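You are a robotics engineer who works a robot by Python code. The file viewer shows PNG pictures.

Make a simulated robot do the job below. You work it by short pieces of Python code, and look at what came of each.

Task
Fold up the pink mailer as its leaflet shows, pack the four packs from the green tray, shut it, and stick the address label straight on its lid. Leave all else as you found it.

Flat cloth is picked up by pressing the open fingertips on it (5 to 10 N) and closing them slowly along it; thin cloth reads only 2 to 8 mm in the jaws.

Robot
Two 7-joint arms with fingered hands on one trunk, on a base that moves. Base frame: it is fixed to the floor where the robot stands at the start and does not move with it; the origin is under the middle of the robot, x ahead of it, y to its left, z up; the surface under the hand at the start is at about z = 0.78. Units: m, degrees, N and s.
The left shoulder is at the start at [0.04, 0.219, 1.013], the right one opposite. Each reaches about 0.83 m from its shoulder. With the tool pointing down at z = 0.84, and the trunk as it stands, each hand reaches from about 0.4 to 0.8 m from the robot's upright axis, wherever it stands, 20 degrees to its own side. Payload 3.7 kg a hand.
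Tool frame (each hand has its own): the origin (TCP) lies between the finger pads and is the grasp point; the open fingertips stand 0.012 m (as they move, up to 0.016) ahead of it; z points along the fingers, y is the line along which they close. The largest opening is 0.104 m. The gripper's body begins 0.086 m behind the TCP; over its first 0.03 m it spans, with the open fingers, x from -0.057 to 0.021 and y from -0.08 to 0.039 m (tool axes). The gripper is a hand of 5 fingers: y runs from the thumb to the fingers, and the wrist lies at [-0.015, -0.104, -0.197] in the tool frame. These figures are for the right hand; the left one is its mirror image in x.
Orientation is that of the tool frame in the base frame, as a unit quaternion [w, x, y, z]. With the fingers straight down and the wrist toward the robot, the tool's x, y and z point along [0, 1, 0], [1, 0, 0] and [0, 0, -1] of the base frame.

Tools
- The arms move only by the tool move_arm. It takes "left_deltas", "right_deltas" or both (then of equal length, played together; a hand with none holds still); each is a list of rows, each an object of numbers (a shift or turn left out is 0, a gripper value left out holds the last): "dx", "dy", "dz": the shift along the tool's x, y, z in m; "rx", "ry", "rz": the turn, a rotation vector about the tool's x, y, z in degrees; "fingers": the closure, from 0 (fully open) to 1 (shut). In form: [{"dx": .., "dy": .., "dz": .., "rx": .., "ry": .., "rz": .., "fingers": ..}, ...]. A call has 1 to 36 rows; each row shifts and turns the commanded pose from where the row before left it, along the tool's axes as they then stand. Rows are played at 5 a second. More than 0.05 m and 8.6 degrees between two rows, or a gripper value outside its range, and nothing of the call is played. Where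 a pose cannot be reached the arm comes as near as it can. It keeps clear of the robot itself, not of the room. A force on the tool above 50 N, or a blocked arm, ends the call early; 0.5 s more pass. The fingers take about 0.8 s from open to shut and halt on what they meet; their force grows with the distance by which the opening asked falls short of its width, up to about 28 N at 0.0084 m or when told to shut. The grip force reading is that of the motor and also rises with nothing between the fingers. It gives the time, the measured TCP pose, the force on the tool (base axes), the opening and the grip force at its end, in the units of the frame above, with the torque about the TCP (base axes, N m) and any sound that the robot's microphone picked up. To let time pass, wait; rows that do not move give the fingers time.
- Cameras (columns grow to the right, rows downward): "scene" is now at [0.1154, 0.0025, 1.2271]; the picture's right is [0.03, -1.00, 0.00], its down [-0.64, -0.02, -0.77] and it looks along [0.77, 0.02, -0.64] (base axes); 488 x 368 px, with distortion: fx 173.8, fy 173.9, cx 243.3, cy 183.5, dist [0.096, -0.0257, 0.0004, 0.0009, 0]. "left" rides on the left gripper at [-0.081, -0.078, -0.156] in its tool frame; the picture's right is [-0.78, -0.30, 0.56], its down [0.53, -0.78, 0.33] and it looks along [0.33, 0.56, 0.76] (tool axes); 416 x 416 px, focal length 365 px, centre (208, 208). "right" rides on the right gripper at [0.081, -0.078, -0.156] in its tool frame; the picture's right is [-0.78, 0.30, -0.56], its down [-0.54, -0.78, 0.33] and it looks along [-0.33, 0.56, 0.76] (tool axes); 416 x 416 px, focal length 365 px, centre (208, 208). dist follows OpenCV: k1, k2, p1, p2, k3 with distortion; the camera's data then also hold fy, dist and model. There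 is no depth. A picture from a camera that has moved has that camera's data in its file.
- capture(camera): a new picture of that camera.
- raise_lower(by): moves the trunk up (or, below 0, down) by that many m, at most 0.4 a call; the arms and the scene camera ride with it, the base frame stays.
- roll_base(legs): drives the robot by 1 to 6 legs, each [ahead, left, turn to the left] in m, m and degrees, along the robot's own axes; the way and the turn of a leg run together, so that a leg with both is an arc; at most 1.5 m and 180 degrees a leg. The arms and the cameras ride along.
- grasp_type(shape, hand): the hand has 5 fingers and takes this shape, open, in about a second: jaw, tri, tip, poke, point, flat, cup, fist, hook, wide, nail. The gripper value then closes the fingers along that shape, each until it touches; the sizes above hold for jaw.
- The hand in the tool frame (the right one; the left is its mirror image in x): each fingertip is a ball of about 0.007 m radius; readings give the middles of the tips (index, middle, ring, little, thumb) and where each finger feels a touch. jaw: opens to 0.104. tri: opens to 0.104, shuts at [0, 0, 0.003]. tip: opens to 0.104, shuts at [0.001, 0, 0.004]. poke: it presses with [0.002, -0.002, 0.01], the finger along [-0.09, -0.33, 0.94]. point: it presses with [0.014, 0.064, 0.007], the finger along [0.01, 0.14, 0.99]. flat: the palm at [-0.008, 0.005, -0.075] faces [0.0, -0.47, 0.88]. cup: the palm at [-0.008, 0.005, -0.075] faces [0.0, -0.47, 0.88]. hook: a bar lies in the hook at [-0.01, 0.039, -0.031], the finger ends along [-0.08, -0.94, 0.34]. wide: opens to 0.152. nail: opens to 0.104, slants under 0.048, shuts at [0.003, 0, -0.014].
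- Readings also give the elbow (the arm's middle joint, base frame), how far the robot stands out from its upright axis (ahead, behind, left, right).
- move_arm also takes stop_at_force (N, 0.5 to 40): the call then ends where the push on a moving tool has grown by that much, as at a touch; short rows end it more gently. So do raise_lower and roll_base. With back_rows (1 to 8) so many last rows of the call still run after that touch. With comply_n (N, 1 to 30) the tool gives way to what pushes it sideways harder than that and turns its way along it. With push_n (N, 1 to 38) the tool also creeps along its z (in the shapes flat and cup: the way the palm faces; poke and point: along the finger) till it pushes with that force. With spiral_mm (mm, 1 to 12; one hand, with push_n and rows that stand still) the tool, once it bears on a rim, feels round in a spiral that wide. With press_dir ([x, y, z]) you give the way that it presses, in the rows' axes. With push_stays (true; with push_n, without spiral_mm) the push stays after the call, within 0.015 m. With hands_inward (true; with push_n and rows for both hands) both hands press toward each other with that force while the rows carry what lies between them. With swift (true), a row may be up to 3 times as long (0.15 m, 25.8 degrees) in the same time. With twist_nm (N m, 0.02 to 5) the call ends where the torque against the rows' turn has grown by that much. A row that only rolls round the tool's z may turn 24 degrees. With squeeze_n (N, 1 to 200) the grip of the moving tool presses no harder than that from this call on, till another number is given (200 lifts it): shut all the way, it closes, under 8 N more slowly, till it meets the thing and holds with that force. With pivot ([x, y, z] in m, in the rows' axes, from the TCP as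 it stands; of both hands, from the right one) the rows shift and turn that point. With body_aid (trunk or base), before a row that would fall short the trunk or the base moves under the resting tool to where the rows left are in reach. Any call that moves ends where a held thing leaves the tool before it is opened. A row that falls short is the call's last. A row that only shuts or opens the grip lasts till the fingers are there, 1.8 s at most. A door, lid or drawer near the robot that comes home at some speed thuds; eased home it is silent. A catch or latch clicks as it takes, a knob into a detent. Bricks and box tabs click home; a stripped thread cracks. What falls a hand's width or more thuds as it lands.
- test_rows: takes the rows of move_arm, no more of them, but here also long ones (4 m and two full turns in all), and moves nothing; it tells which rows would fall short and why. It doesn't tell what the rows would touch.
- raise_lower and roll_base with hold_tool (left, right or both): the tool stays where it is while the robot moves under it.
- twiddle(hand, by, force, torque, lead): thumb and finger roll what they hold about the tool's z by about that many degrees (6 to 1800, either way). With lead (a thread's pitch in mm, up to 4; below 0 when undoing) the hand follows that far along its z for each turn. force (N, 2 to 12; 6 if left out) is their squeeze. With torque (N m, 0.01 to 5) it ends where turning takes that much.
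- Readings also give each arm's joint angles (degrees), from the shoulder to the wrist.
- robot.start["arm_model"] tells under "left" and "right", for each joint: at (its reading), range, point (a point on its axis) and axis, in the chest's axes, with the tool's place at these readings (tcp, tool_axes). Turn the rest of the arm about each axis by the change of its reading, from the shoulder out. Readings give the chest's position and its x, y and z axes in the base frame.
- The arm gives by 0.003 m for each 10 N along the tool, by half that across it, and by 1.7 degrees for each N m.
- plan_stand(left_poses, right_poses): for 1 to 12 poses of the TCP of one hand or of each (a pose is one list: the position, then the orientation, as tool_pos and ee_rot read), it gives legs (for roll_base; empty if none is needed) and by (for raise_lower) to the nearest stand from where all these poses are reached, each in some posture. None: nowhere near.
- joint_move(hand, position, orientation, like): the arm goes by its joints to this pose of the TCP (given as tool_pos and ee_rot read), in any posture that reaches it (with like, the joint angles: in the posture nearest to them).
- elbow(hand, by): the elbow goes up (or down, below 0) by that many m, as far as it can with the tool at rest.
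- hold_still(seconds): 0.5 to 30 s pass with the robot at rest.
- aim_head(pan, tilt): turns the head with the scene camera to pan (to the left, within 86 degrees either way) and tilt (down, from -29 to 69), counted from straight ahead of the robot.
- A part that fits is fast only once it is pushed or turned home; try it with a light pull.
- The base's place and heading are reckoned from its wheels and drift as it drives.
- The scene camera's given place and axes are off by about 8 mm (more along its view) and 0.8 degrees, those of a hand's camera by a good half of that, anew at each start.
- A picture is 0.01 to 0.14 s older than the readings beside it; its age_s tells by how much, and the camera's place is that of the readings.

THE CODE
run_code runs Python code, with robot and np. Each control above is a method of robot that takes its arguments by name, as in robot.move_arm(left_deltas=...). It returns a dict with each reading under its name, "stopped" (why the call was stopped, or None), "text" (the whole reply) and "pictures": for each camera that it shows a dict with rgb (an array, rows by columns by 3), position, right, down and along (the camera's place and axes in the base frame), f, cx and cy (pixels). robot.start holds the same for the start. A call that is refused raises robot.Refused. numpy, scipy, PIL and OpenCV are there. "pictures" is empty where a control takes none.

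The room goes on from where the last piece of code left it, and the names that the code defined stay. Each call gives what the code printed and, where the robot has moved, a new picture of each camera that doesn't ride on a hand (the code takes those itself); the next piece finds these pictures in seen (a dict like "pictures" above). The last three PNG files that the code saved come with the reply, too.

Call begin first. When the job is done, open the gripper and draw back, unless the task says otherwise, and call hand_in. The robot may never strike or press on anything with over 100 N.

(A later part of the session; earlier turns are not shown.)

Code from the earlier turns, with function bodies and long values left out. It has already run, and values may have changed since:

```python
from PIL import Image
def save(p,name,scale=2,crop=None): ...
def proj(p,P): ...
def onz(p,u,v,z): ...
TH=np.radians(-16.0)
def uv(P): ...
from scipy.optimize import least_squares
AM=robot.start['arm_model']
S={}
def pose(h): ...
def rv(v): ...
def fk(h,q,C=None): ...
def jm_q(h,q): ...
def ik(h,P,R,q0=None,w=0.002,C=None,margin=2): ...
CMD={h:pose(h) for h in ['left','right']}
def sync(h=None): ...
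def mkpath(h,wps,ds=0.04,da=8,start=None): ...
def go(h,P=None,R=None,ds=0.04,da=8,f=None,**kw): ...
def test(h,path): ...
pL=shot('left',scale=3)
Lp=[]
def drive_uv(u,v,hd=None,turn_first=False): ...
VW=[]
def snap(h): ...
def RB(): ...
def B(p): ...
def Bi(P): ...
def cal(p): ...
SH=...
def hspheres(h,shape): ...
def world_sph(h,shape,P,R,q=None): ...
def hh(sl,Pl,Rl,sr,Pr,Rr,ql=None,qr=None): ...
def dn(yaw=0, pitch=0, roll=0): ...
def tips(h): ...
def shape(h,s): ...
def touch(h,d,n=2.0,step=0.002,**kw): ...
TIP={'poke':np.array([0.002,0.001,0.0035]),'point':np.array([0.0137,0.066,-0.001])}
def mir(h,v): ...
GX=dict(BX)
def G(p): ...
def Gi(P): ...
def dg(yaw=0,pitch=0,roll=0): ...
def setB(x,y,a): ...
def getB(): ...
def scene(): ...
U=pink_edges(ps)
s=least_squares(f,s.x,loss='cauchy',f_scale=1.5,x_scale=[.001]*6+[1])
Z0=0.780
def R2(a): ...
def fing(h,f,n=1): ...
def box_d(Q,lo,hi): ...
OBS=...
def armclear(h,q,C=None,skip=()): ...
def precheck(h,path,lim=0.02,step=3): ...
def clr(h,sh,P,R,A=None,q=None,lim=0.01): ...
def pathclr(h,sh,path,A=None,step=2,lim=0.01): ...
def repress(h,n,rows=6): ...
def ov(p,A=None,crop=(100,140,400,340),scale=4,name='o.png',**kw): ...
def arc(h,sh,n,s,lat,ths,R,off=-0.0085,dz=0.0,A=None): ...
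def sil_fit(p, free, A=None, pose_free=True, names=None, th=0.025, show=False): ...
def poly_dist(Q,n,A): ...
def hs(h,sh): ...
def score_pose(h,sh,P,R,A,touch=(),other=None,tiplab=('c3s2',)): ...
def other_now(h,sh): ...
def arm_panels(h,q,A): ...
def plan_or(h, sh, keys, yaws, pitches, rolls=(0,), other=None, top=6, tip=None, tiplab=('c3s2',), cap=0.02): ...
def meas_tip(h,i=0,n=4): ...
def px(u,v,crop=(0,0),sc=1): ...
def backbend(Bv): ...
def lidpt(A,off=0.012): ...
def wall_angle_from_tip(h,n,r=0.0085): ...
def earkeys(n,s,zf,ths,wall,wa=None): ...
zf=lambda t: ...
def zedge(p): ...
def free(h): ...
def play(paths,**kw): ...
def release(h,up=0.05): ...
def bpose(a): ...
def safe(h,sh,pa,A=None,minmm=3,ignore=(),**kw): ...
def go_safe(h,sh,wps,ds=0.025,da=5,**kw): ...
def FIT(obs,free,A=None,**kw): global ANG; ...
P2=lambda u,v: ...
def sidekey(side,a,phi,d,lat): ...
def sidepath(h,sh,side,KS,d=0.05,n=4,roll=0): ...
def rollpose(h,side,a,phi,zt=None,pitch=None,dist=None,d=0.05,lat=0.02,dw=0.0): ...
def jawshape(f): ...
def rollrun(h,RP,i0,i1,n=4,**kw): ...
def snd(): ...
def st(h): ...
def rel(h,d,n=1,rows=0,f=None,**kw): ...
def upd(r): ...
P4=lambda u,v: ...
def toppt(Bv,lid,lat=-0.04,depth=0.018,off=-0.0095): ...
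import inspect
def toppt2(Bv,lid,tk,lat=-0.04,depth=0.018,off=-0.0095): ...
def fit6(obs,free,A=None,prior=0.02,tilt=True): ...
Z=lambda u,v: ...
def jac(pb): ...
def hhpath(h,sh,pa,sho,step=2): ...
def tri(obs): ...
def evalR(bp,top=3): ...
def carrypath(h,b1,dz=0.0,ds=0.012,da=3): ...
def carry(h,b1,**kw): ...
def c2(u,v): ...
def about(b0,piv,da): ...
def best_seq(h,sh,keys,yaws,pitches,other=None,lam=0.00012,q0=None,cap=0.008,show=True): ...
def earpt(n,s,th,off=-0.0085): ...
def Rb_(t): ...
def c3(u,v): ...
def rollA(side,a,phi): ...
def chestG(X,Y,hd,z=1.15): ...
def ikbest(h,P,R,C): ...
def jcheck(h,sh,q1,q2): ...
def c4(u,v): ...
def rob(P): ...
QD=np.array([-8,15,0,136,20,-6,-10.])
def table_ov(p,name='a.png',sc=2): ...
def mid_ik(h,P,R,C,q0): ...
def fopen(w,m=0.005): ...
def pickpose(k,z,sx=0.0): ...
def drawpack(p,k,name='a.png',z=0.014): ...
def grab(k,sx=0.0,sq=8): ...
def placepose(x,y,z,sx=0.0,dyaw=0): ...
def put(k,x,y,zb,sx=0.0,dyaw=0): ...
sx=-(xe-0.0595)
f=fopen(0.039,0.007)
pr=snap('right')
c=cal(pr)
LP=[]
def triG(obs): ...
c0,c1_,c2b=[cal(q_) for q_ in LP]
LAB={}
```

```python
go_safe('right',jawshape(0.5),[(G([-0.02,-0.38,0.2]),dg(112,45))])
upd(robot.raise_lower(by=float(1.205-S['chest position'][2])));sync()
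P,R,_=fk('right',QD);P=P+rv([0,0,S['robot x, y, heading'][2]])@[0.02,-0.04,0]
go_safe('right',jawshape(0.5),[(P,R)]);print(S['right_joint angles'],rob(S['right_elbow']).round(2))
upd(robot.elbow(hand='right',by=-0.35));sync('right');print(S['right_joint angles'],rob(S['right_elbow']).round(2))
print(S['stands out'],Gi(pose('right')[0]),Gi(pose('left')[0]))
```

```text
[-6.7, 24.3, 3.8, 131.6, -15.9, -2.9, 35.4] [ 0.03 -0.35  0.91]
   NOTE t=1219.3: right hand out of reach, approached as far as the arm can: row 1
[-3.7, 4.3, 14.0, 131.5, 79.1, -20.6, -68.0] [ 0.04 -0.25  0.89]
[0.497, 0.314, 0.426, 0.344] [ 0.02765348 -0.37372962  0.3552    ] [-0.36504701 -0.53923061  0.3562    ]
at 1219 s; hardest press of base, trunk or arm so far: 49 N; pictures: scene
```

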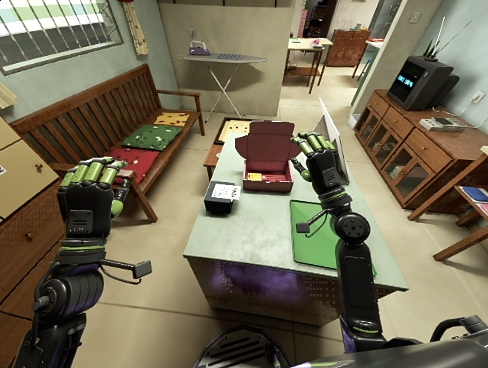

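```python
drive_uv(0.55,-0.615,90)
drive_uv(-0.06,-0.615)
drive_uv(-0.075,-0.42,13)
upd(robot.aim_head(pan=30,tilt=48));p=scene();table_ov(p)
```

```text
t 1222.1 stopped None base [0.3559, -0.7432, 73.6] chest z 1.2055 out [0.497, 0.314, 0.425, 0.344]
  >> hardest press of base, trunk or arm so far: 49 N | stops so far: 1
uv [ 0.547 -0.616]
t 1225.8 stopped None base [-0.2329, -0.5661, 73.1] chest z 1.205 out [0.497, 0.314, 0.425, 0.345]
  >> hardest press of base, trunk or arm so far: 49 N | stops so far: 1
uv [-0.068 -0.608]
t 1231.6 stopped None base [-0.1869, -0.383, -4.7] chest z 1.2051 out [0.497, 0.314, 0.425, 0.344]
  >> hardest press of base, trunk or arm so far: 49 N | stops so far: 1
uv [-0.074 -0.42 ]
at 1233 s; hardest press of base, trunk or arm so far: 49 N; pictures: scene, a.png
```

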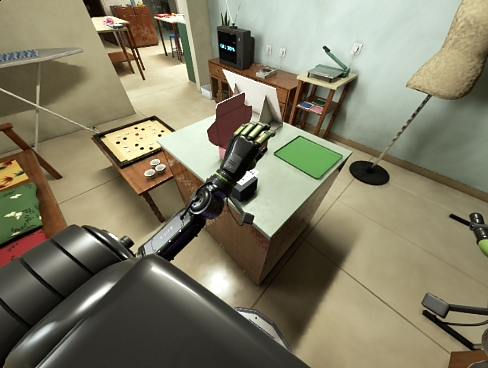

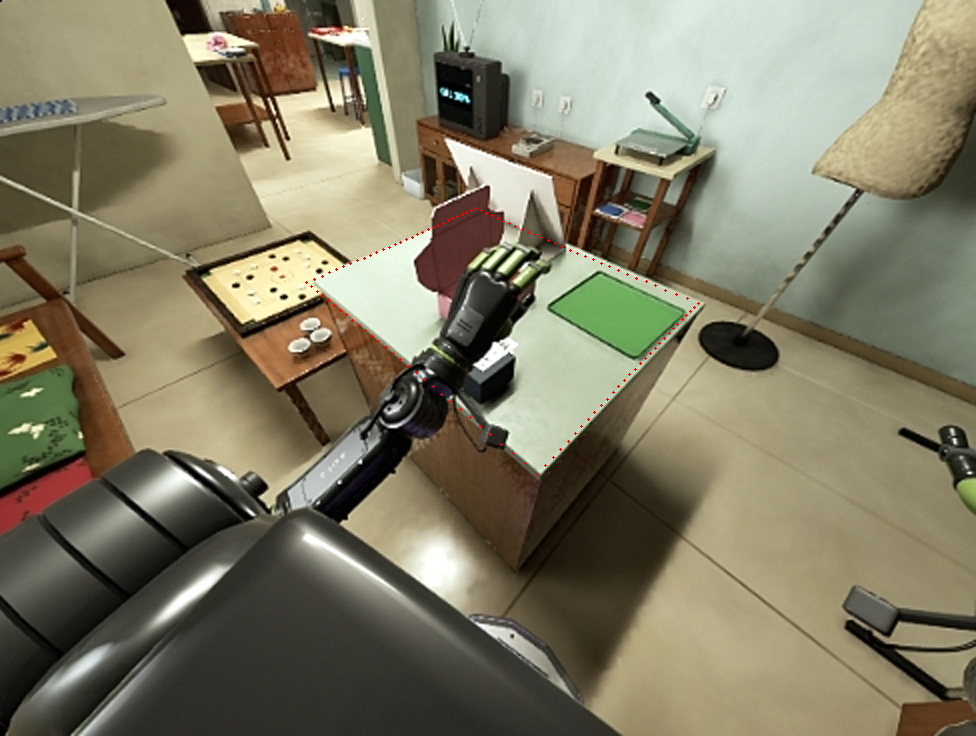

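```python
def regG(obs):
    o0=GX['o'].copy();a0=float(GX['a'])
    def f(x):
        GX['o']=o0+[x[0],x[1],0];GX['a']=a0+x[2]
        return np.concatenate([proj(c_,G(g))-np.array(u) for c_,g,u in obs])
    bG=getB().copy();s=least_squares(f,[0,0,0],x_scale=[.001,.001,.1]);e=f(s.x);setB(*bG);print('dG',s.x.round(4),'res',e.round(1),GX)
cp=cal(p)
regG([(cp,[-0.31,0.327,0],P2(318,282)),(cp,[-0.31,-0.565,0],P2(541,474)),(cp,[0.41,-0.565,0],P2(705,304))])
print(Gi([*S['robot x, y, heading'][:2],0]))
def drive_G(X,Y,hd=None,**kw):
    u,v=uv(G([X,Y,0]));drive_uv(u,v,None if hd is None else hd+GX['a']-np.degrees(TH),**kw);b=S['robot x, y, heading'];print('G',Gi([b[0],b[1],0])[:2].round(3),round(b[2]-GX['a'],1))
drive_G(-0.67,-0.40)
drive_G(-0.66,-0.17,16)
upd(robot.aim_head(pan=0,tilt=44));p=scene();table_ov(p);ov(p,crop=(150,90,400,290),scale=4,name='b.png')
```

```text
dG [ 0.0141 -0.0175 -1.2312] res [-1.3 -1.3  0.4 -0.2  0.7  0.4] {'o': array([0.69714454, 0.11665643, 0.        ]), 'a': np.float64(-19.521232814237894)}
[-0.66626437 -0.76634397 -0.78      ]
t 1236.0 stopped None base [-0.0641, -0.0334, -5.1] chest z 1.2047 out [0.497, 0.314, 0.426, 0.343]
  >> hardest press of base, trunk or arm so far: 49 N | stops so far: 1
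uv [-0.052 -0.05 ]
G [-0.667 -0.396] 14.4
t 1238.8 stopped None base [0.0156, 0.1786, -3.4] chest z 1.2045 out [0.497, 0.314, 0.426, 0.344]
  >> hardest press of base, trunk or arm so far: 49 N | stops so far: 1
uv [-0.034  0.176]
G [-0.663 -0.169] 16.1
at 1240 s; hardest press of base, trunk or arm so far: 49 N; pictures: scene, a.png, b.png
```

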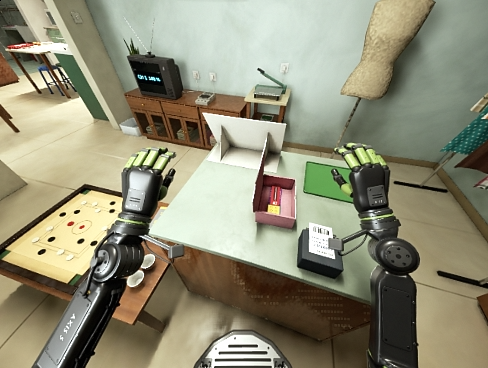

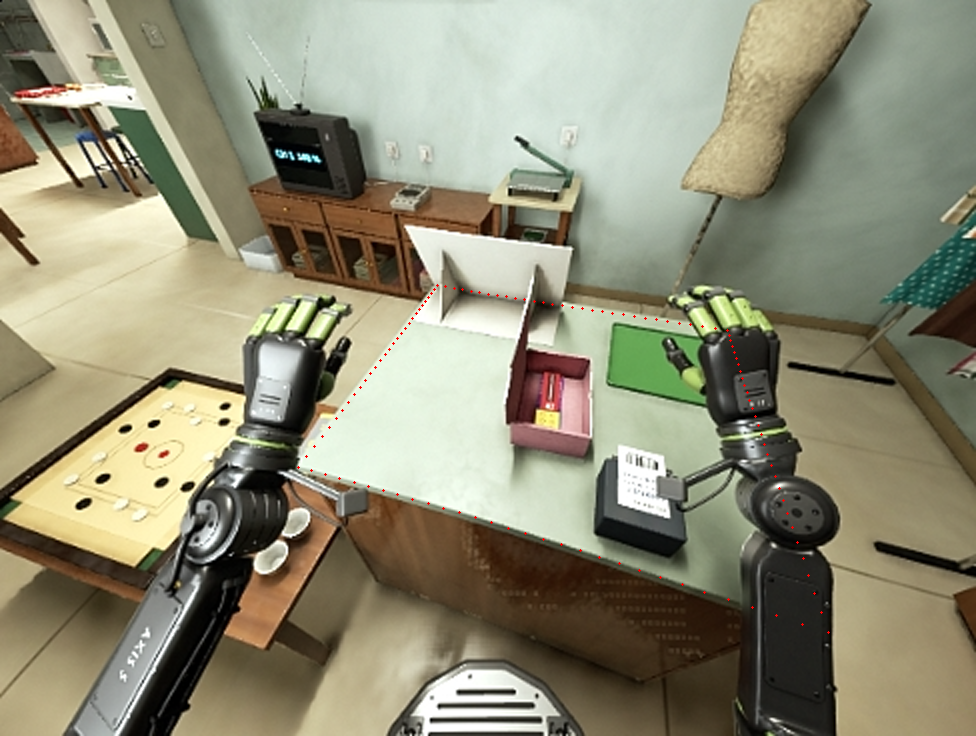

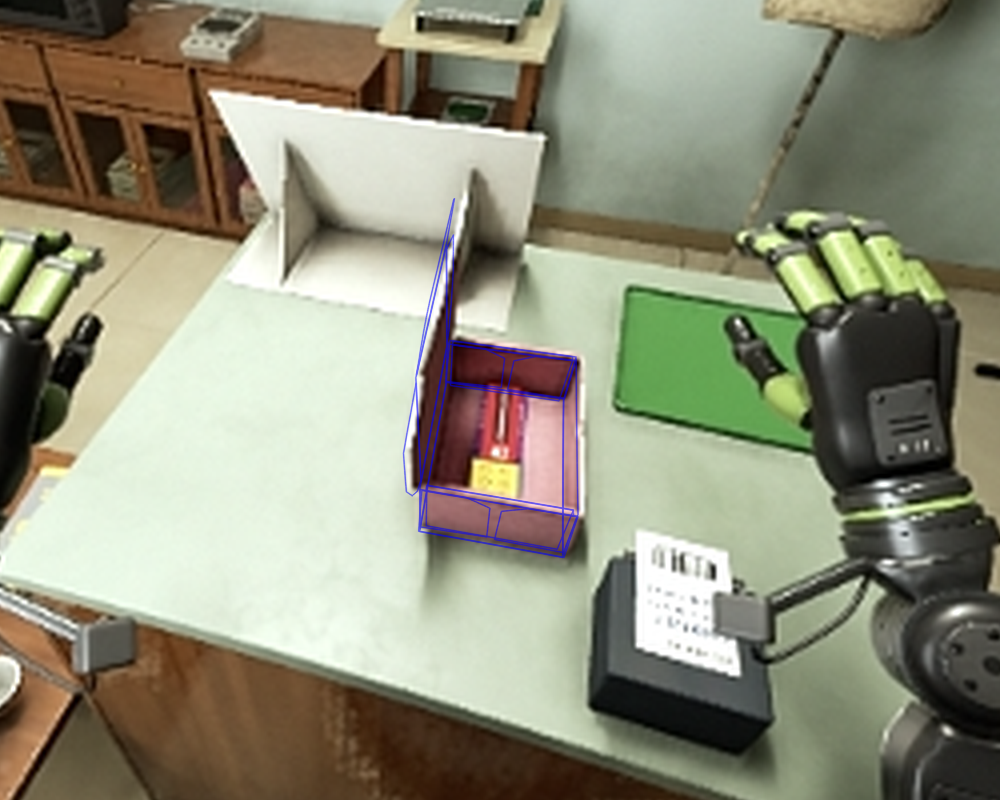

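```python
b=getB();setB(b[0]+0.002,b[1]-0.005,274)
s,lab=hs('right','flat');U=np.array([0,0.88,0.47]);U/=np.linalg.norm(U);N=np.array([0,-0.47,0.88]);N/=np.linalg.norm(N)
for l in dict.fromkeys(lab):
    m=lab==l;q=s[m];print(l,m.sum(),'x',q[:,0].min().round(3),q[:,0].max().round(3),'u',(q[:,:3]@U).min().round(3),(q[:,:3]@U).max().round(3),'n+r',((q[:,:3]@N)+q[:,3])[[0,-1]].round(4),((q[:,:3]@N)+q[:,3]).max().round(4),'r',q[:,3].max().round(4))
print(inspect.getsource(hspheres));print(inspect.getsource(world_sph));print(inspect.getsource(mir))
```

```text
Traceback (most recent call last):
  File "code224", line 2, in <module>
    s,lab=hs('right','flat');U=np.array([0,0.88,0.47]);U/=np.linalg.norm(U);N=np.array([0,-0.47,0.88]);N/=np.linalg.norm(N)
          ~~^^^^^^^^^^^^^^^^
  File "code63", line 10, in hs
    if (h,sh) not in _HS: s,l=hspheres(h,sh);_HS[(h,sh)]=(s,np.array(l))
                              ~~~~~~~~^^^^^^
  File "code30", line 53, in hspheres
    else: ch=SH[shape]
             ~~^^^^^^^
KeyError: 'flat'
at 1240 s; hardest press of base, trunk or arm so far: 49 N; pictures: none, as the robot has not moved
```

```python
print({k:v for k,v in SH.items() if k in('point','jaw0')})
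shape('right','flat');shape('left','flat');sync()
print(S['right_fingertips'],S['left_fingertips'])
pr=snap('right');p=scene();save(pr,'a.png',2);save(p,'b.png',5,(290,110,440,260))
```

```text
{'point': [[(-0.008, 0.036, -0.084, 0.009), (-0.0085, 0.033, -0.032, 0.009), (-0.009, 0.005, -0.033, 0.008), (-0.009, -0.004, -0.047, 0.0072)], [(-0.028, 0.033, -0.088, 0.009), (-0.026500000000000003, 0.028, -0.04, 0.009), (-0.025, 0.002, -0.041, 0.008), (-0.025, -0.008, -0.056, 0.0072)], [(-0.047, 0.028, -0.094, 0.009), (-0.041999999999999996, 0.024, -0.05, 0.009), (-0.037, 0.002, -0.048, 0.008), (-0.037, -0.008, -0.062, 0.0072)], [(0.012, 0.036, -0.082, 0.009), (0.013000000000000001, 0.059, -0.04, 0.009), (0.014, 0.068, -0.015, 0.008), (0.014, 0.066, -0.001, 0.0072)], [(0.008, -0.027, -0.098, 0.016), (0.02, -0.008, -0.058, 0.012), (0.019, 0.022, -0.031, 0.009), (0.018, 0.034, -0.028, 0.0075)]], 'jaw0': [[(0.012, 0.036, -0.082, 0.009), (0.009000000000000001, 0.052, -0.036, 0.009), (0.006, 0.058, -0.011, 0.008), (0.006, 0.059, 0.003, 0.0072)], [(-0.008, 0.036, -0.084, 0.009), (-0.0095, 0.064, -0.041, 0.009), (-0.011, 0.066, -0.013, 0.008), (-0.011, 0.059, 0.004, 0.0072)], [(-0.028, 0.033, -0.088, 0.009), (-0.028, 0.058, -0.044, 0.009), (-0.028, 0.064, -0.018, 0.008), (-0.028, 0.06, 0, 0.0072)], [(-0.047, 0.028, -0.094, 0.009), (-0.045, 0.048, -0.056, 0.009), (-0.043, 0.056, -0.036, 0.008), (-0.043, 0.057, -0.019, 0.0072)], [(0.008, -0.027, -0.098, 0.016), (0.012, -0.048, -0.053, 0.012), (0.006, -0.055, -0.019, 0.009), (0, -0.06, 0.002, 0.0075)]]}
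[[0.0108, 0.096, -0.0254], [-0.0103, 0.1053, -0.0185], [-0.0335, 0.0984, -0.0246], [-0.0544, 0.0762, -0.0355], [0.0404, 0.0567, -0.0473]] [[-0.0114, 0.0938, -0.022], [0.0105, 0.1039, -0.0176], [0.0318, 0.0896, -0.0173], [0.054, 0.072, -0.0322], [-0.0453, 0.0543, -0.0453]]
at 1242 s; hardest press of base, trunk or arm so far: 49 N; pictures: scene, a.png, b.png
```

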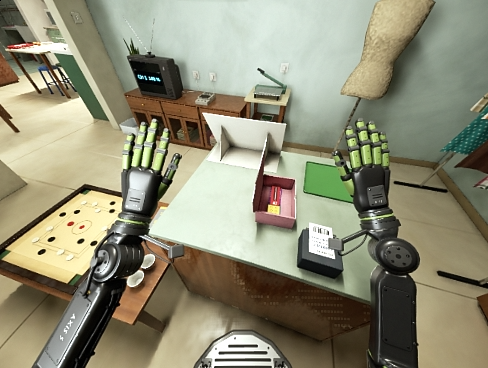

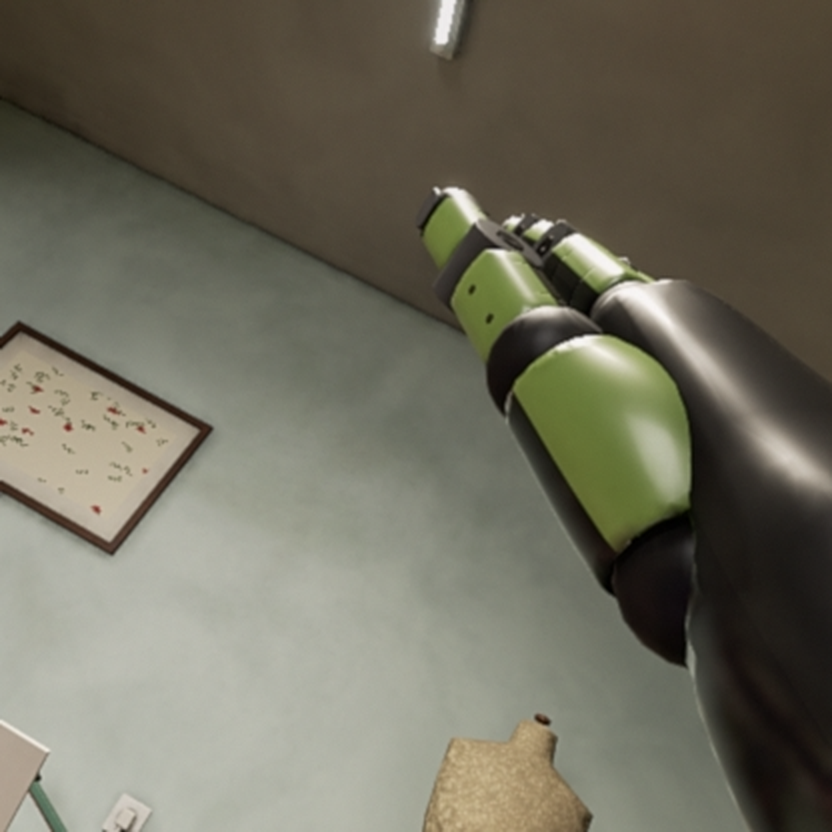

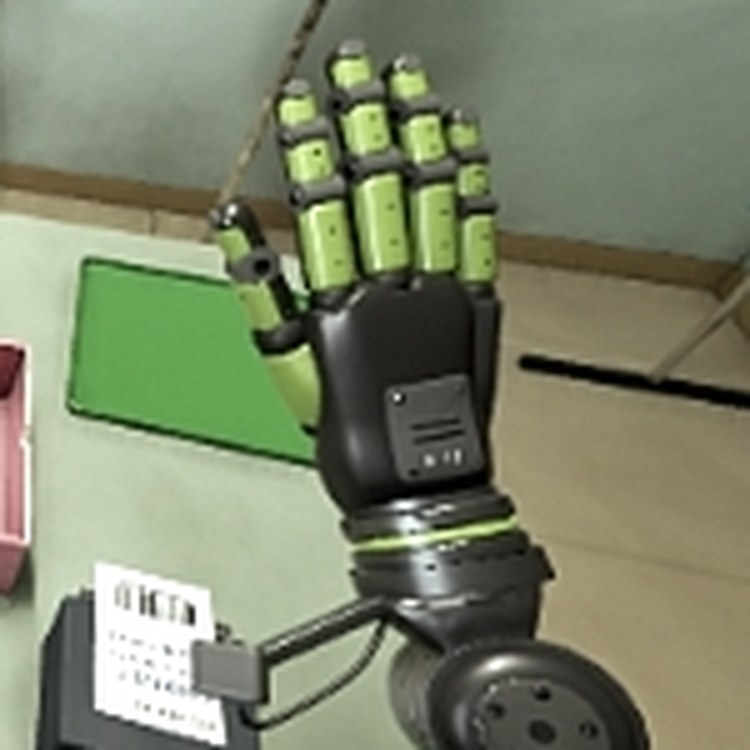

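```python
U2=np.array([0,0.882,0.471]);N2=np.array([0,-0.471,0.882])
def flatchain(kn,tip,Ls,rs=(0.009,0.009,0.008,0.0072)):
    kn=np.array(kn);tip=np.array(tip);d=tip-kn;a0=np.degrees(np.arctan2(d@N2,d@U2));pts=[kn]
    for L,a in zip(Ls,(a0-7,a0+5,a0+16)): pts.append(pts[-1]+L*(U2*np.cos(np.radians(a))+N2*np.sin(np.radians(a))))
    e=tip-pts[-1];c=np.cumsum([0,*Ls])/sum(Ls);return [tuple(np.r_[p_+e*c_,r]) for p_,c_,r in zip(pts,c,rs)]
SH['flat']=[flatchain((-0.008,0.036,-0.084),(-0.0104,0.1048,-0.018),(0.052,0.028,0.017)),flatchain((-0.028,0.033,-0.088),(-0.033,0.095,-0.022),(0.05,0.026,0.017)),flatchain((-0.047,0.028,-0.094),(-0.054,0.075,-0.034),(0.042,0.021,0.016)),flatchain((0.012,0.036,-0.082),(0.011,0.095,-0.024),(0.047,0.025,0.015)),
 [(0.008,-0.027,-0.098,0.016),(0.022,0.008,-0.076,0.012),(0.034,0.038,-0.058,0.009),(0.043,0.056,-0.046,0.0075)]]
TIP['palm']=np.array([-0.008,0.005,-0.075])
OBS['disp']=([-0.29,-0.37,0],[-0.135,-0.243,0.08])
shape('left','jaw');sync('left');fing('left',0.66,2);js=jawshape(0.66)
upd(robot.raise_lower(by=-0.04));sync()
P,R=G([-0.23,-0.13,0.17]),dg(-5,12)
q2,e1,e2=ik('left',P,R,q0=[55,15,-62,110,20,-85,45],w=0.02,margin=4);q1=np.array(S['left_joint angles']);print(q2.round(),e1);jcheck('left',js,q1,q2)
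print([hh(js,*fk('left',q1+(q2-q1)*t)[:2],'flat',*pose('right'),q1+(q2-q1)*t,S['right_joint angles']) for t in (0.3,0.6,1)])
```

```text
[ 52.   7. -65. 118.  14. -98.  56.] 6.302003498455191e-06
{'lid': (15, 'c2s2', np.float64(0.75)), 'tuck': (8, 'c0s2', np.float64(0.65)), 'wR': (12, 'c3s2', np.float64(0.85))} [[-0.21, 0.11, 0.31], [-0.17, 0.02, 0.27], [-0.18, -0.09, 0.22]]
[(222, 'cam', 'cam'), (157, 'cam', 'cam'), (60, 'cam', 'cam')]
at 1247 s; hardest press of base, trunk or arm so far: 49 N; pictures: scene
```

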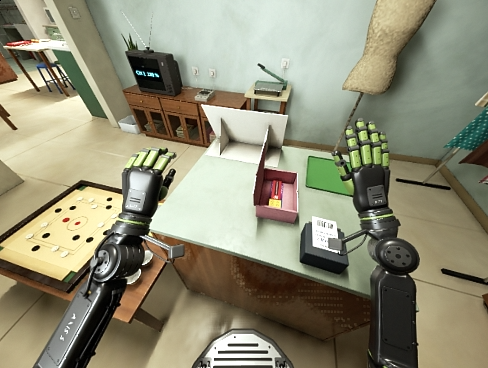

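```python
import inspect
p=scene();ov(p,crop=(60,60,460,368),scale=3)
```

```text
at 1247 s; hardest press of base, trunk or arm so far: 49 N; pictures: o.png
```

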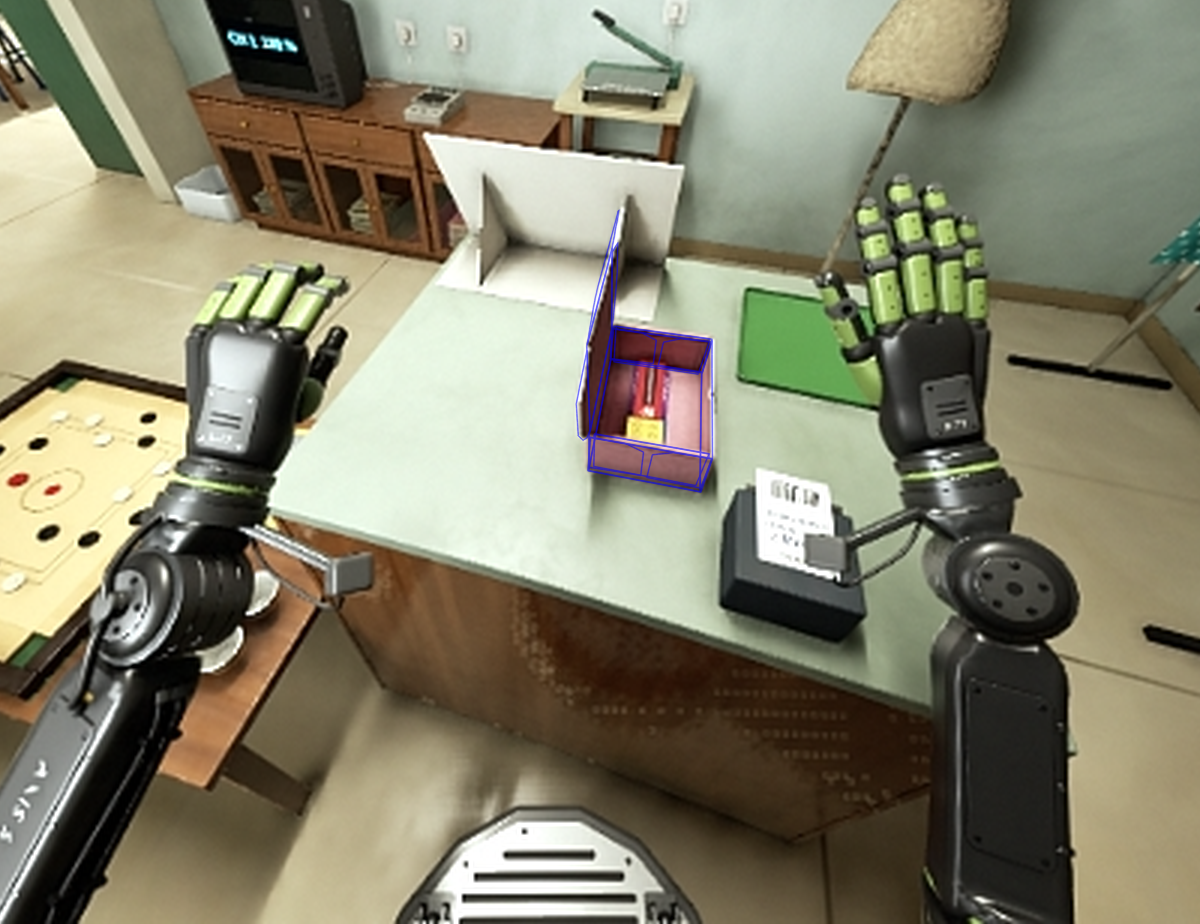

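```python
sync()
h='left';print(js, S['left_joint angles'],S['left_finger_gap'])
q1=np.array(S['left_joint angles'],float)
for pos,yw,pt,like in [((-0.29,0.2,0.17),-40,0,[61,79,-61,105,103,-59,-31]),((-0.29,0.1,0.2),-30,10,[52,7,-65,118,14,-98,56]),((-0.29,0.05,0.2),-30,15,[30,30,-40,118,-20,-60,56]),((-0.29,0.1,0.2),-45,15,[30,40,-40,118,-40,-60,60])]:
    q2,e1,e2=ik(h,G(pos),dg(yw,pt),q0=like,w=0.02)
    print(pos,yw,pt,q2.round(),round(e1,4),round(e2,1));jcheck(h,js,q1,q2)
print(AM['left']['range'])
```

```text
('jaw0', 'jaw1', 0.66) [-7.6, 25.8, -5.7, 136.3, -55.9, -11.0, 69.8] 0.0347
(-0.29, 0.2, 0.17) -40 0 [ 65.  68. -63. 107.  96. -62. -22.] 0.0 0.0
{} [[-0.21, 0.11, 0.29], [-0.18, 0.11, 0.22], [-0.21, 0.15, 0.16]]
(-0.29, 0.1, 0.2) -30 10 [ 34.  47. -22. 127.  66. -78.   5.] 0.0 0.0
{} [[-0.23, 0.16, 0.31], [-0.21, 0.16, 0.27], [-0.22, 0.13, 0.22]]
(-0.29, 0.05, 0.2) -30 15 [ 39.  50. -35. 132.  59. -68.  16.] 0.0 0.0
{} [[-0.24, 0.13, 0.32], [-0.21, 0.1, 0.29], [-0.23, 0.07, 0.24]]
(-0.29, 0.1, 0.2) -45 15 [ 30.  42. -13. 120.  79. -80. -18.] 0.0 0.0
{} [[-0.23, 0.18, 0.29], [-0.21, 0.18, 0.24], [-0.23, 0.14, 0.2]]
[[-66.0, 170.0], [-23.0, 147.0], [-147.0, 147.0], [2.0, 144.0], [-164.0, 164.0], [-115.0, 115.0], [-172.0, 172.0]]
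at 1247 s; hardest press of base, trunk or arm so far: 49 N; pictures: none, as the robot has not moved
```

```python
b0=np.array(getB());b1=np.array([-0.13,-0.02,196.]);print(b0)
def carry_ik(h,pb,Rb,b0,b1,q0,N=8):
    q=np.array(q0,float)
    for i in range(N+1):
        setB(*(b0+(b1-b0)*i/N));P,R=B(pb),RB()@Rb
        q,e1,e2=ik(h,P,R,q0=q,w=0.02,margin=1)
        # box vs obstacles
        C=np.array([[x,y,z] for x in(-0.076,0,0.076) for y in (-0.117,0,0.117) for z in (0.01,0.07)]+[[-0.075,y,0.17] for y in (-0.167,0.167)])
        Cg=np.array([Gi(B(c)) for c in C]);o={k:round(float(box_d(Cg,*v).min()),3) for k,v in OBS.items() if k!='table'}
        print(i,q.round().tolist(),round(e1,4),round(e2,1),armclear(h,q),min(o.items(),key=lambda x:x[1]))
    setB(*b0)
Rg=dn(90,0);Rb=RB().T@Rg
carry_ik('left',np.array([0.022,-0.1115,0.05]),Rb,b0,b1,[52,7,-65,118,14,-98,56])
print()
carry_ik('left',np.array([0.022,-0.1115,0.05]),Rb,b0,b1,[39,50,-35,132,59,-68,16])
print(clr('left',js,B([0.022,-0.1115,0.05]),Rg,lim=0.02))
```

```text
[-2.48011396e-02 -1.35284114e-01  2.74000000e+02]
0 [52.0, -7.0, -66.0, 75.0, 14.0, -81.0, 56.0] 0.0 0.0 (0.089, 'disp') ('disp', 0.024)
1 [51.0, 2.0, -66.0, 85.0, 21.0, -78.0, 46.0] 0.0 0.0 (0.116, 'disp') ('tray', 0.047)
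2 [50.0, 10.0, -65.0, 91.0, 29.0, -73.0, 36.0] 0.0 0.0 (0.125, 'table') ('tray', 0.055)
3 [51.0, 18.0, -64.0, 94.0, 39.0, -68.0, 23.0] 0.0 0.0 (0.125, 'table') ('leaf', 0.076)
4 [51.0, 24.0, -62.0, 94.0, 50.0, -63.0, 8.0] 0.0 0.0 (0.125, 'table') ('leaf', 0.093)
5 [52.0, 28.0, -61.0, 91.0, 63.0, -62.0, -10.0] 0.0 0.0 (0.125, 'table') ('disp', 0.086)
6 [53.0, 29.0, -58.0, 86.0, 74.0, -64.0, -28.0] 0.0 0.0 (0.125, 'table') ('disp', 0.066)
7 [54.0, 29.0, -56.0, 79.0, 83.0, -69.0, -46.0] 0.0 0.0 (0.125, 'table') ('disp', 0.07)
8 [56.0, 28.0, -55.0, 70.0, 88.0, -76.0, -62.0] 0.0 0.0 (0.125, 'table') ('disp', 0.09)

0 [50.0, -8.0, -63.0, 75.0, 11.0, -82.0, 53.0] 0.0 0.0 (0.089, 'disp') ('disp', 0.024)
1 [48.0, 1.0, -63.0, 85.0, 18.0, -79.0, 44.0] 0.0 0.0 (0.116, 'disp') ('tray', 0.047)
2 [48.0, 9.0, -62.0, 91.0, 27.0, -74.0, 33.0] 0.0 0.0 (0.125, 'table') ('tray', 0.055)
3 [48.0, 16.0, -60.0, 94.0, 37.0, -70.0, 21.0] 0.0 0.0 (0.125, 'table') ('leaf', 0.076)
4 [49.0, 22.0, -59.0, 94.0, 49.0, -66.0, 6.0] 0.0 0.0 (0.125, 'table') ('leaf', 0.093)
5 [49.0, 26.0, -57.0, 91.0, 61.0, -64.0, -11.0] 0.0 0.0 (0.125, 'table') ('disp', 0.086)
6 [50.0, 28.0, -55.0, 86.0, 72.0, -66.0, -29.0] 0.0 0.0 (0.125, 'table') ('disp', 0.066)
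7 [52.0, 28.0, -53.0, 79.0, 80.0, -71.0, -46.0] 0.0 0.0 (0.125, 'table') ('disp', 0.07)
8 [55.0, 27.0, -52.0, 70.0, 86.0, -77.0, -62.0] 0.0 0.0 (0.125, 'table') ('disp', 0.09)
{'eFR': (15, 'c0s2'), 'eBR': (16, 'c2s2'), 'sR': (13, 'c4s2'), 'rR': (14, 'c3s2'), 'iR': (11, 'c0s2')}
at 1247 s; hardest press of base, trunk or arm so far: 49 N; pictures: none, as the robot has not moved
```

```python
h='left'
q2,e1,e2=ik(h,G((-0.29,0.05,0.2)),dg(-30,15),q0=[39,50,-35,132,59,-68,16],w=0.02)
jm_q(h,q2);sync();print(S['left_joint angles'],Gi(pose(h)[0]))
pa=mkpath(h,[(G((-0.26,-0.12,0.15)),dg(-20,5)),(B([0.022,-0.1115,0.105]),Rg)],ds=0.025,da=5)
print(pathclr(h,js,pa,lim=0.03),hhpath(h,js,pa,'flat'));w,qs=precheck(h,pa);print(w,[(i,q.round().tolist(),round(e,4)) for i,q,e,_ in qs]);print(test(h,pa))
```

```text
[39.5, 50.1, -35.1, 132.7, 59.3, -67.7, 16.6] [-0.29041407  0.05050295  0.201     ]
{'wR': (18, 'c3s1', 6), 'sR': (27, 'c4s2', 13), 'rR': (26, 'c1s2', 13), 'iR': (26, 'c1s2', 13)} (12, 'cam', 'c4s0', 13)
(0.13, 'disp', 13) [(2, [44.0, 35.0, -45.0, 132.0, 44.0, -80.0, 28.0], np.float64(0.0)), (5, [47.0, 21.0, -55.0, 126.0, 33.0, -89.0, 36.0], np.float64(0.0)), (8, [49.0, 9.0, -60.0, 115.0, 25.0, -93.0, 43.0], np.float64(0.0)), (11, [52.0, -1.0, -62.0, 95.0, 19.0, -91.0, 49.0], np.float64(0.0)), (13, [55.0, -9.0, -62.0, 78.0, 16.0, -89.0, 53.0], np.float64(0.0))]
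every row is in reach
left fingertips at the last pose, as now bent (base frame): [[0.538, -0.007, 0.88], [0.543, 0.01, 0.88], [0.547, 0.025, 0.884], [0.555, 0.04, 0.896], [0.492, 0.012, 0.881]]
at 1250 s; hardest press of base, trunk or arm so far: 49 N; pictures: scene
```

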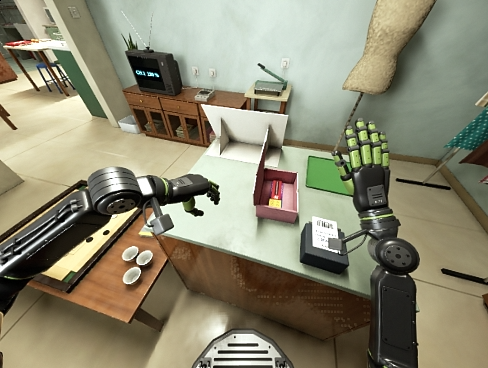

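```python
P,R=pose('right');sync()
par=mkpath('right',[(P+rv([0,0,GX['a']])@[0.0,-0.08,0.0],R)],ds=0.03)
print(test('right',par)[:80]);play({'right':par},quiet=True)
print(hhpath(h,js,pa,'flat'))
play({h:pa},quiet=True);st(h)
pl=snap('left');ov(pl,crop=None,scale=2,name='l.png')
p=scene();ov(p,crop=(150,120,380,290),scale=4)
```

```text
every row is in reach
right fingertips at the last pose, as now bent (base frame
(76, 'cam', 'c4s1', 13)
[ 0.0218 -0.1106  0.1036] gap 0.0348 grip 0.1 F [-0.2  0.7 -0.8] []
at 1256 s; hardest press of base, trunk or arm so far: 49 N; pictures: scene, l.png, o.png
```

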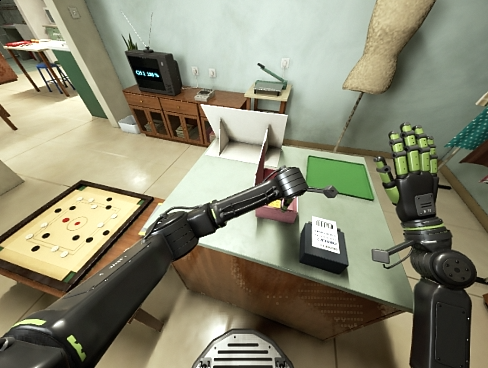

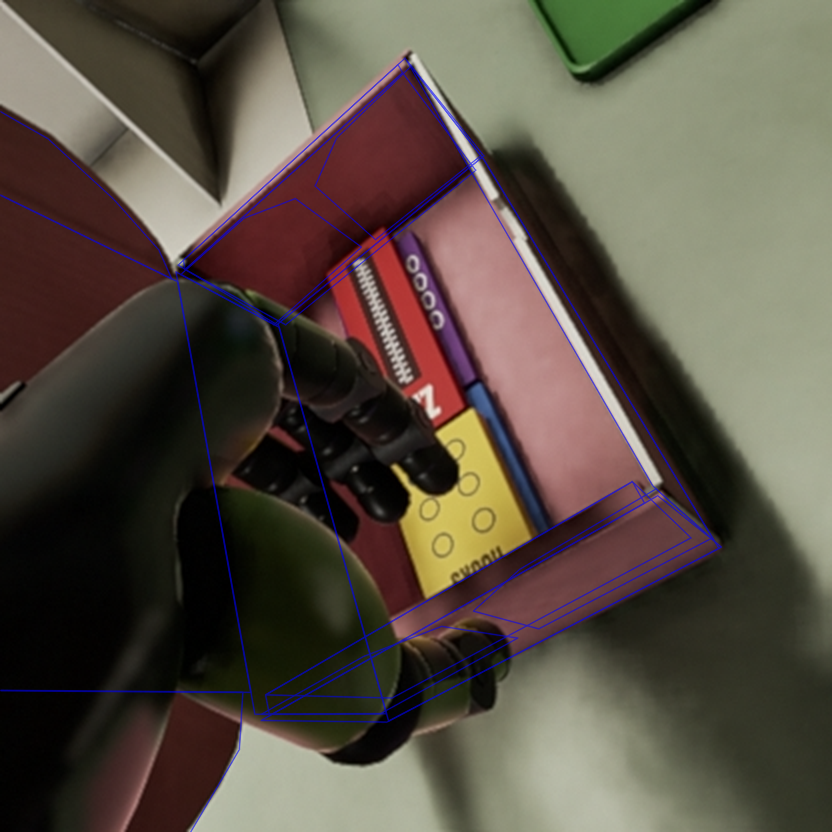

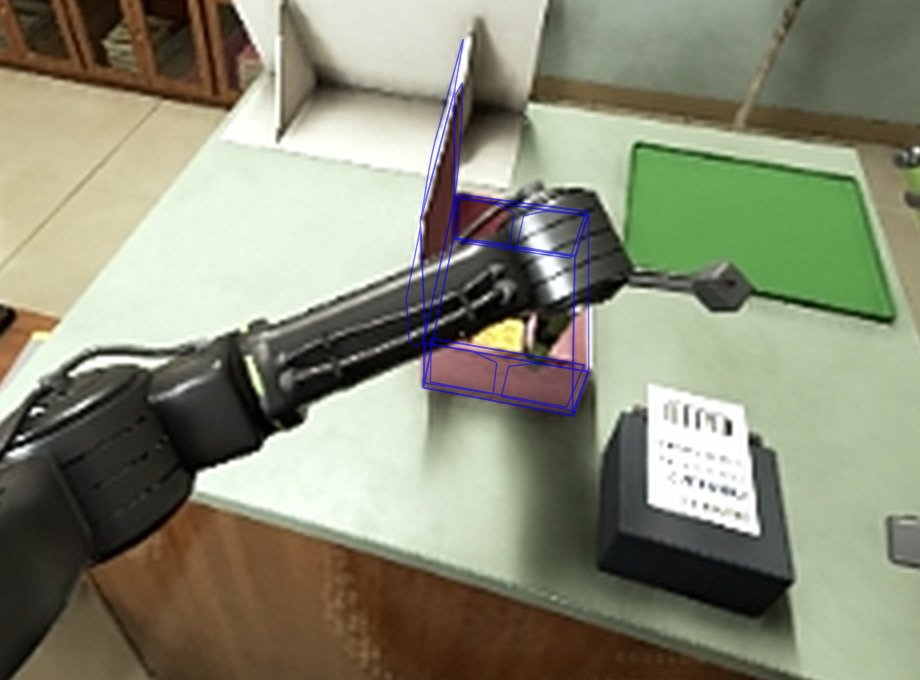

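```python
Image.fromarray(pl['rgb'][60:170,200:310]).resize((880,880),Image.BICUBIC).save('z.png')
r=play({h:mkpath(h,[(B([0.022,-0.1115,0.049]),Rg)],ds=0.008)},stop_at_force=3,quiet=True);print(S['stopped']);st(h)
upd(robot.move_arm(left_deltas=[{'fingers':0.85}]*2,squeeze_n=20));st(h)
upd(robot.move_arm(left_deltas=[{'fingers':1.0}]*3,squeeze_n=20));st(h);print(S.get('left_touch'),Bi(tips(h)).round(4))
```

```text
None
[ 0.0223 -0.1113  0.0479] gap 0.0348 grip 0.0 F [-0.4  0.4 -1. ] []
[ 0.0225 -0.1116  0.0481] gap 0.0154 grip 0.1 F [-0.6  0.3 -0.5] []
[ 0.0226 -0.1115  0.048 ] gap 0.0059 grip 20.2 F [-0.2  0.6 -0.2] []
[[-0.0071, 0.0068, 0.0044], [0.0104, 0.0058, 0.003], [0.0265, 0.0036, 0.0004], [0.0411, 0.0031, -0.0133], [-0.0007, -0.0036, 0.0017]] [[ 0.0295 -0.1008  0.0448]
 [ 0.0112 -0.1018  0.0459]
 [-0.0044 -0.1021  0.0486]
 [-0.0195 -0.1036  0.0616]
 [ 0.0234 -0.1193  0.0459]]
at 1262 s; hardest press of base, trunk or arm so far: 49 N; pictures: scene, z.png
```

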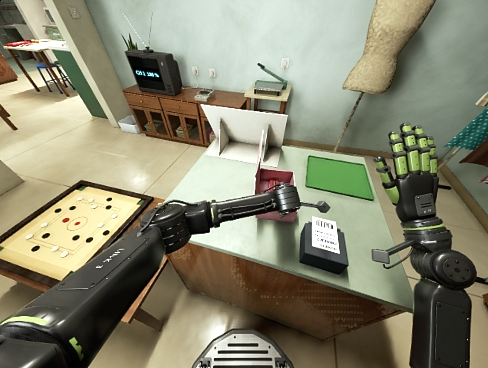

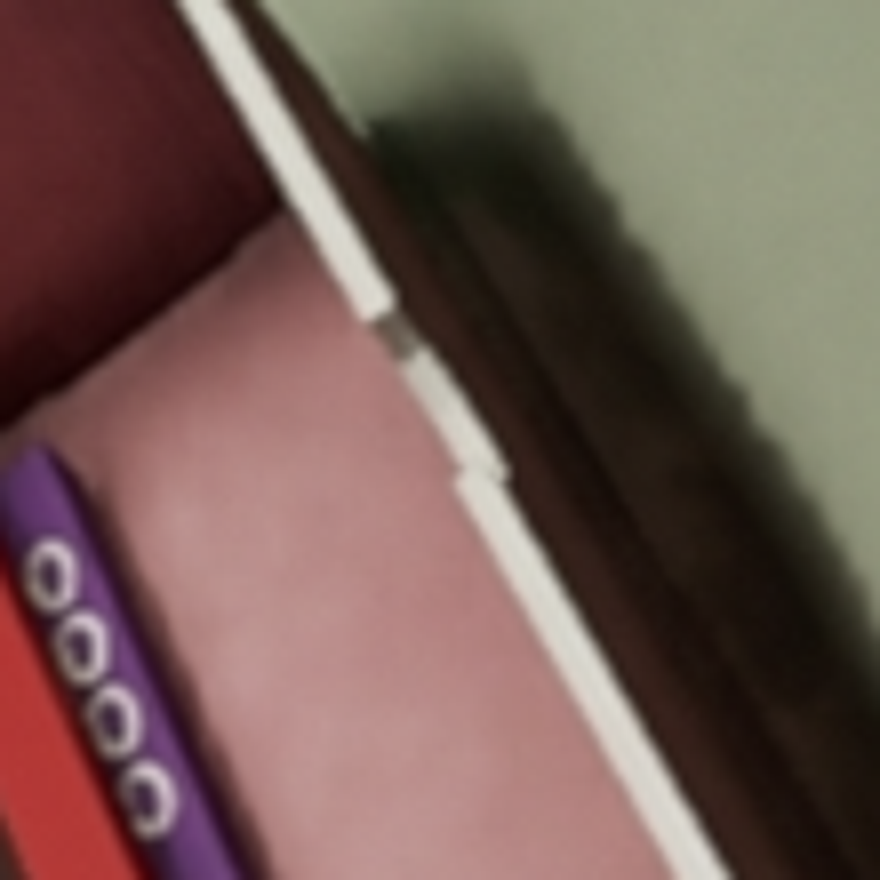

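```python
b0=np.array(getB());bm=b0+(b1-b0)*0.5
pa=carrypath(h,bm);print(test(h,pa)[:60],hhpath(h,('jaw0','jaw1',0.95),pa,'flat'))
carry(h,bm,stop_at_force=8);print(S['stopped'],S['left_joint angles'])
p=scene();ov(p,crop=(150,120,380,290),scale=4)
```

```text
every row is in reach
left fingertips at the last pose, as n (104, 'cam', 'cam', 0)
[ 0.0211 -0.1118  0.0496] gap 0.0058 grip 19.9 F [ 0.1 -0.8  1.1] []
None [66.6, 28.1, -83.9, 94.3, 57.7, -50.9, 18.8]
at 1269 s; hardest press of base, trunk or arm so far: 49 N; pictures: scene, o.png
```

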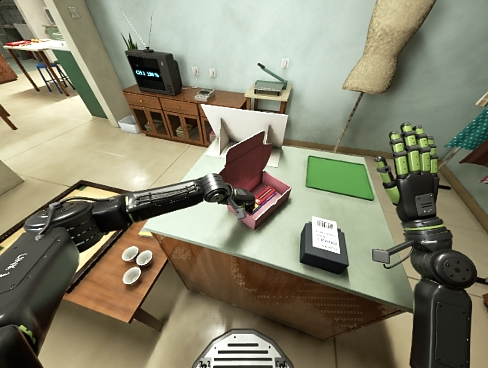

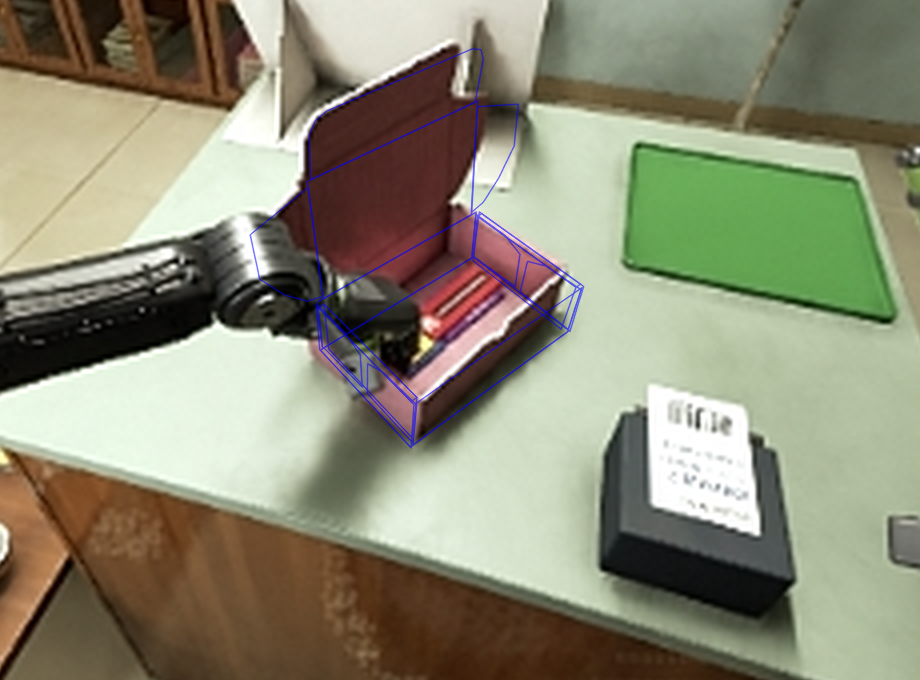

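```python
b2=about(b1,np.array([0.022,-0.1115]),-8);print(b2)
pa=carrypath(h,b2);print(test(h,pa)[:60]);w,qs=precheck(h,pa);print(w,qs[-1])
carry(h,b2,stop_at_force=8);print(S['stopped'],S['left_joint angles'])
setB(*b1)
p=scene();ov(p,crop=(150,100,350,270),scale=5)
```

```text
[-1.44577624e-01 -2.62364242e-02  1.88000000e+02]
every row is in reach
left fingertips at the last pose, as n
(0.123, 'table', 2) (15, array([ 66.13877907,  28.98874318, -72.7545345 ,  64.70183646,
       104.2023146 , -71.51101295, -72.04319229]), np.float64(3.0541117437925383e-06), np.float64(0.001356075555326258))
[ 0.0228 -0.1098  0.0509] gap 0.0059 grip 20.6 F [-0.6  0.7  0.2] []
None [67.9, 29.7, -75.8, 65.7, 106.7, -70.3, -71.9]
at 1274 s; hardest press of base, trunk or arm so far: 49 N; pictures: scene, o.png
```

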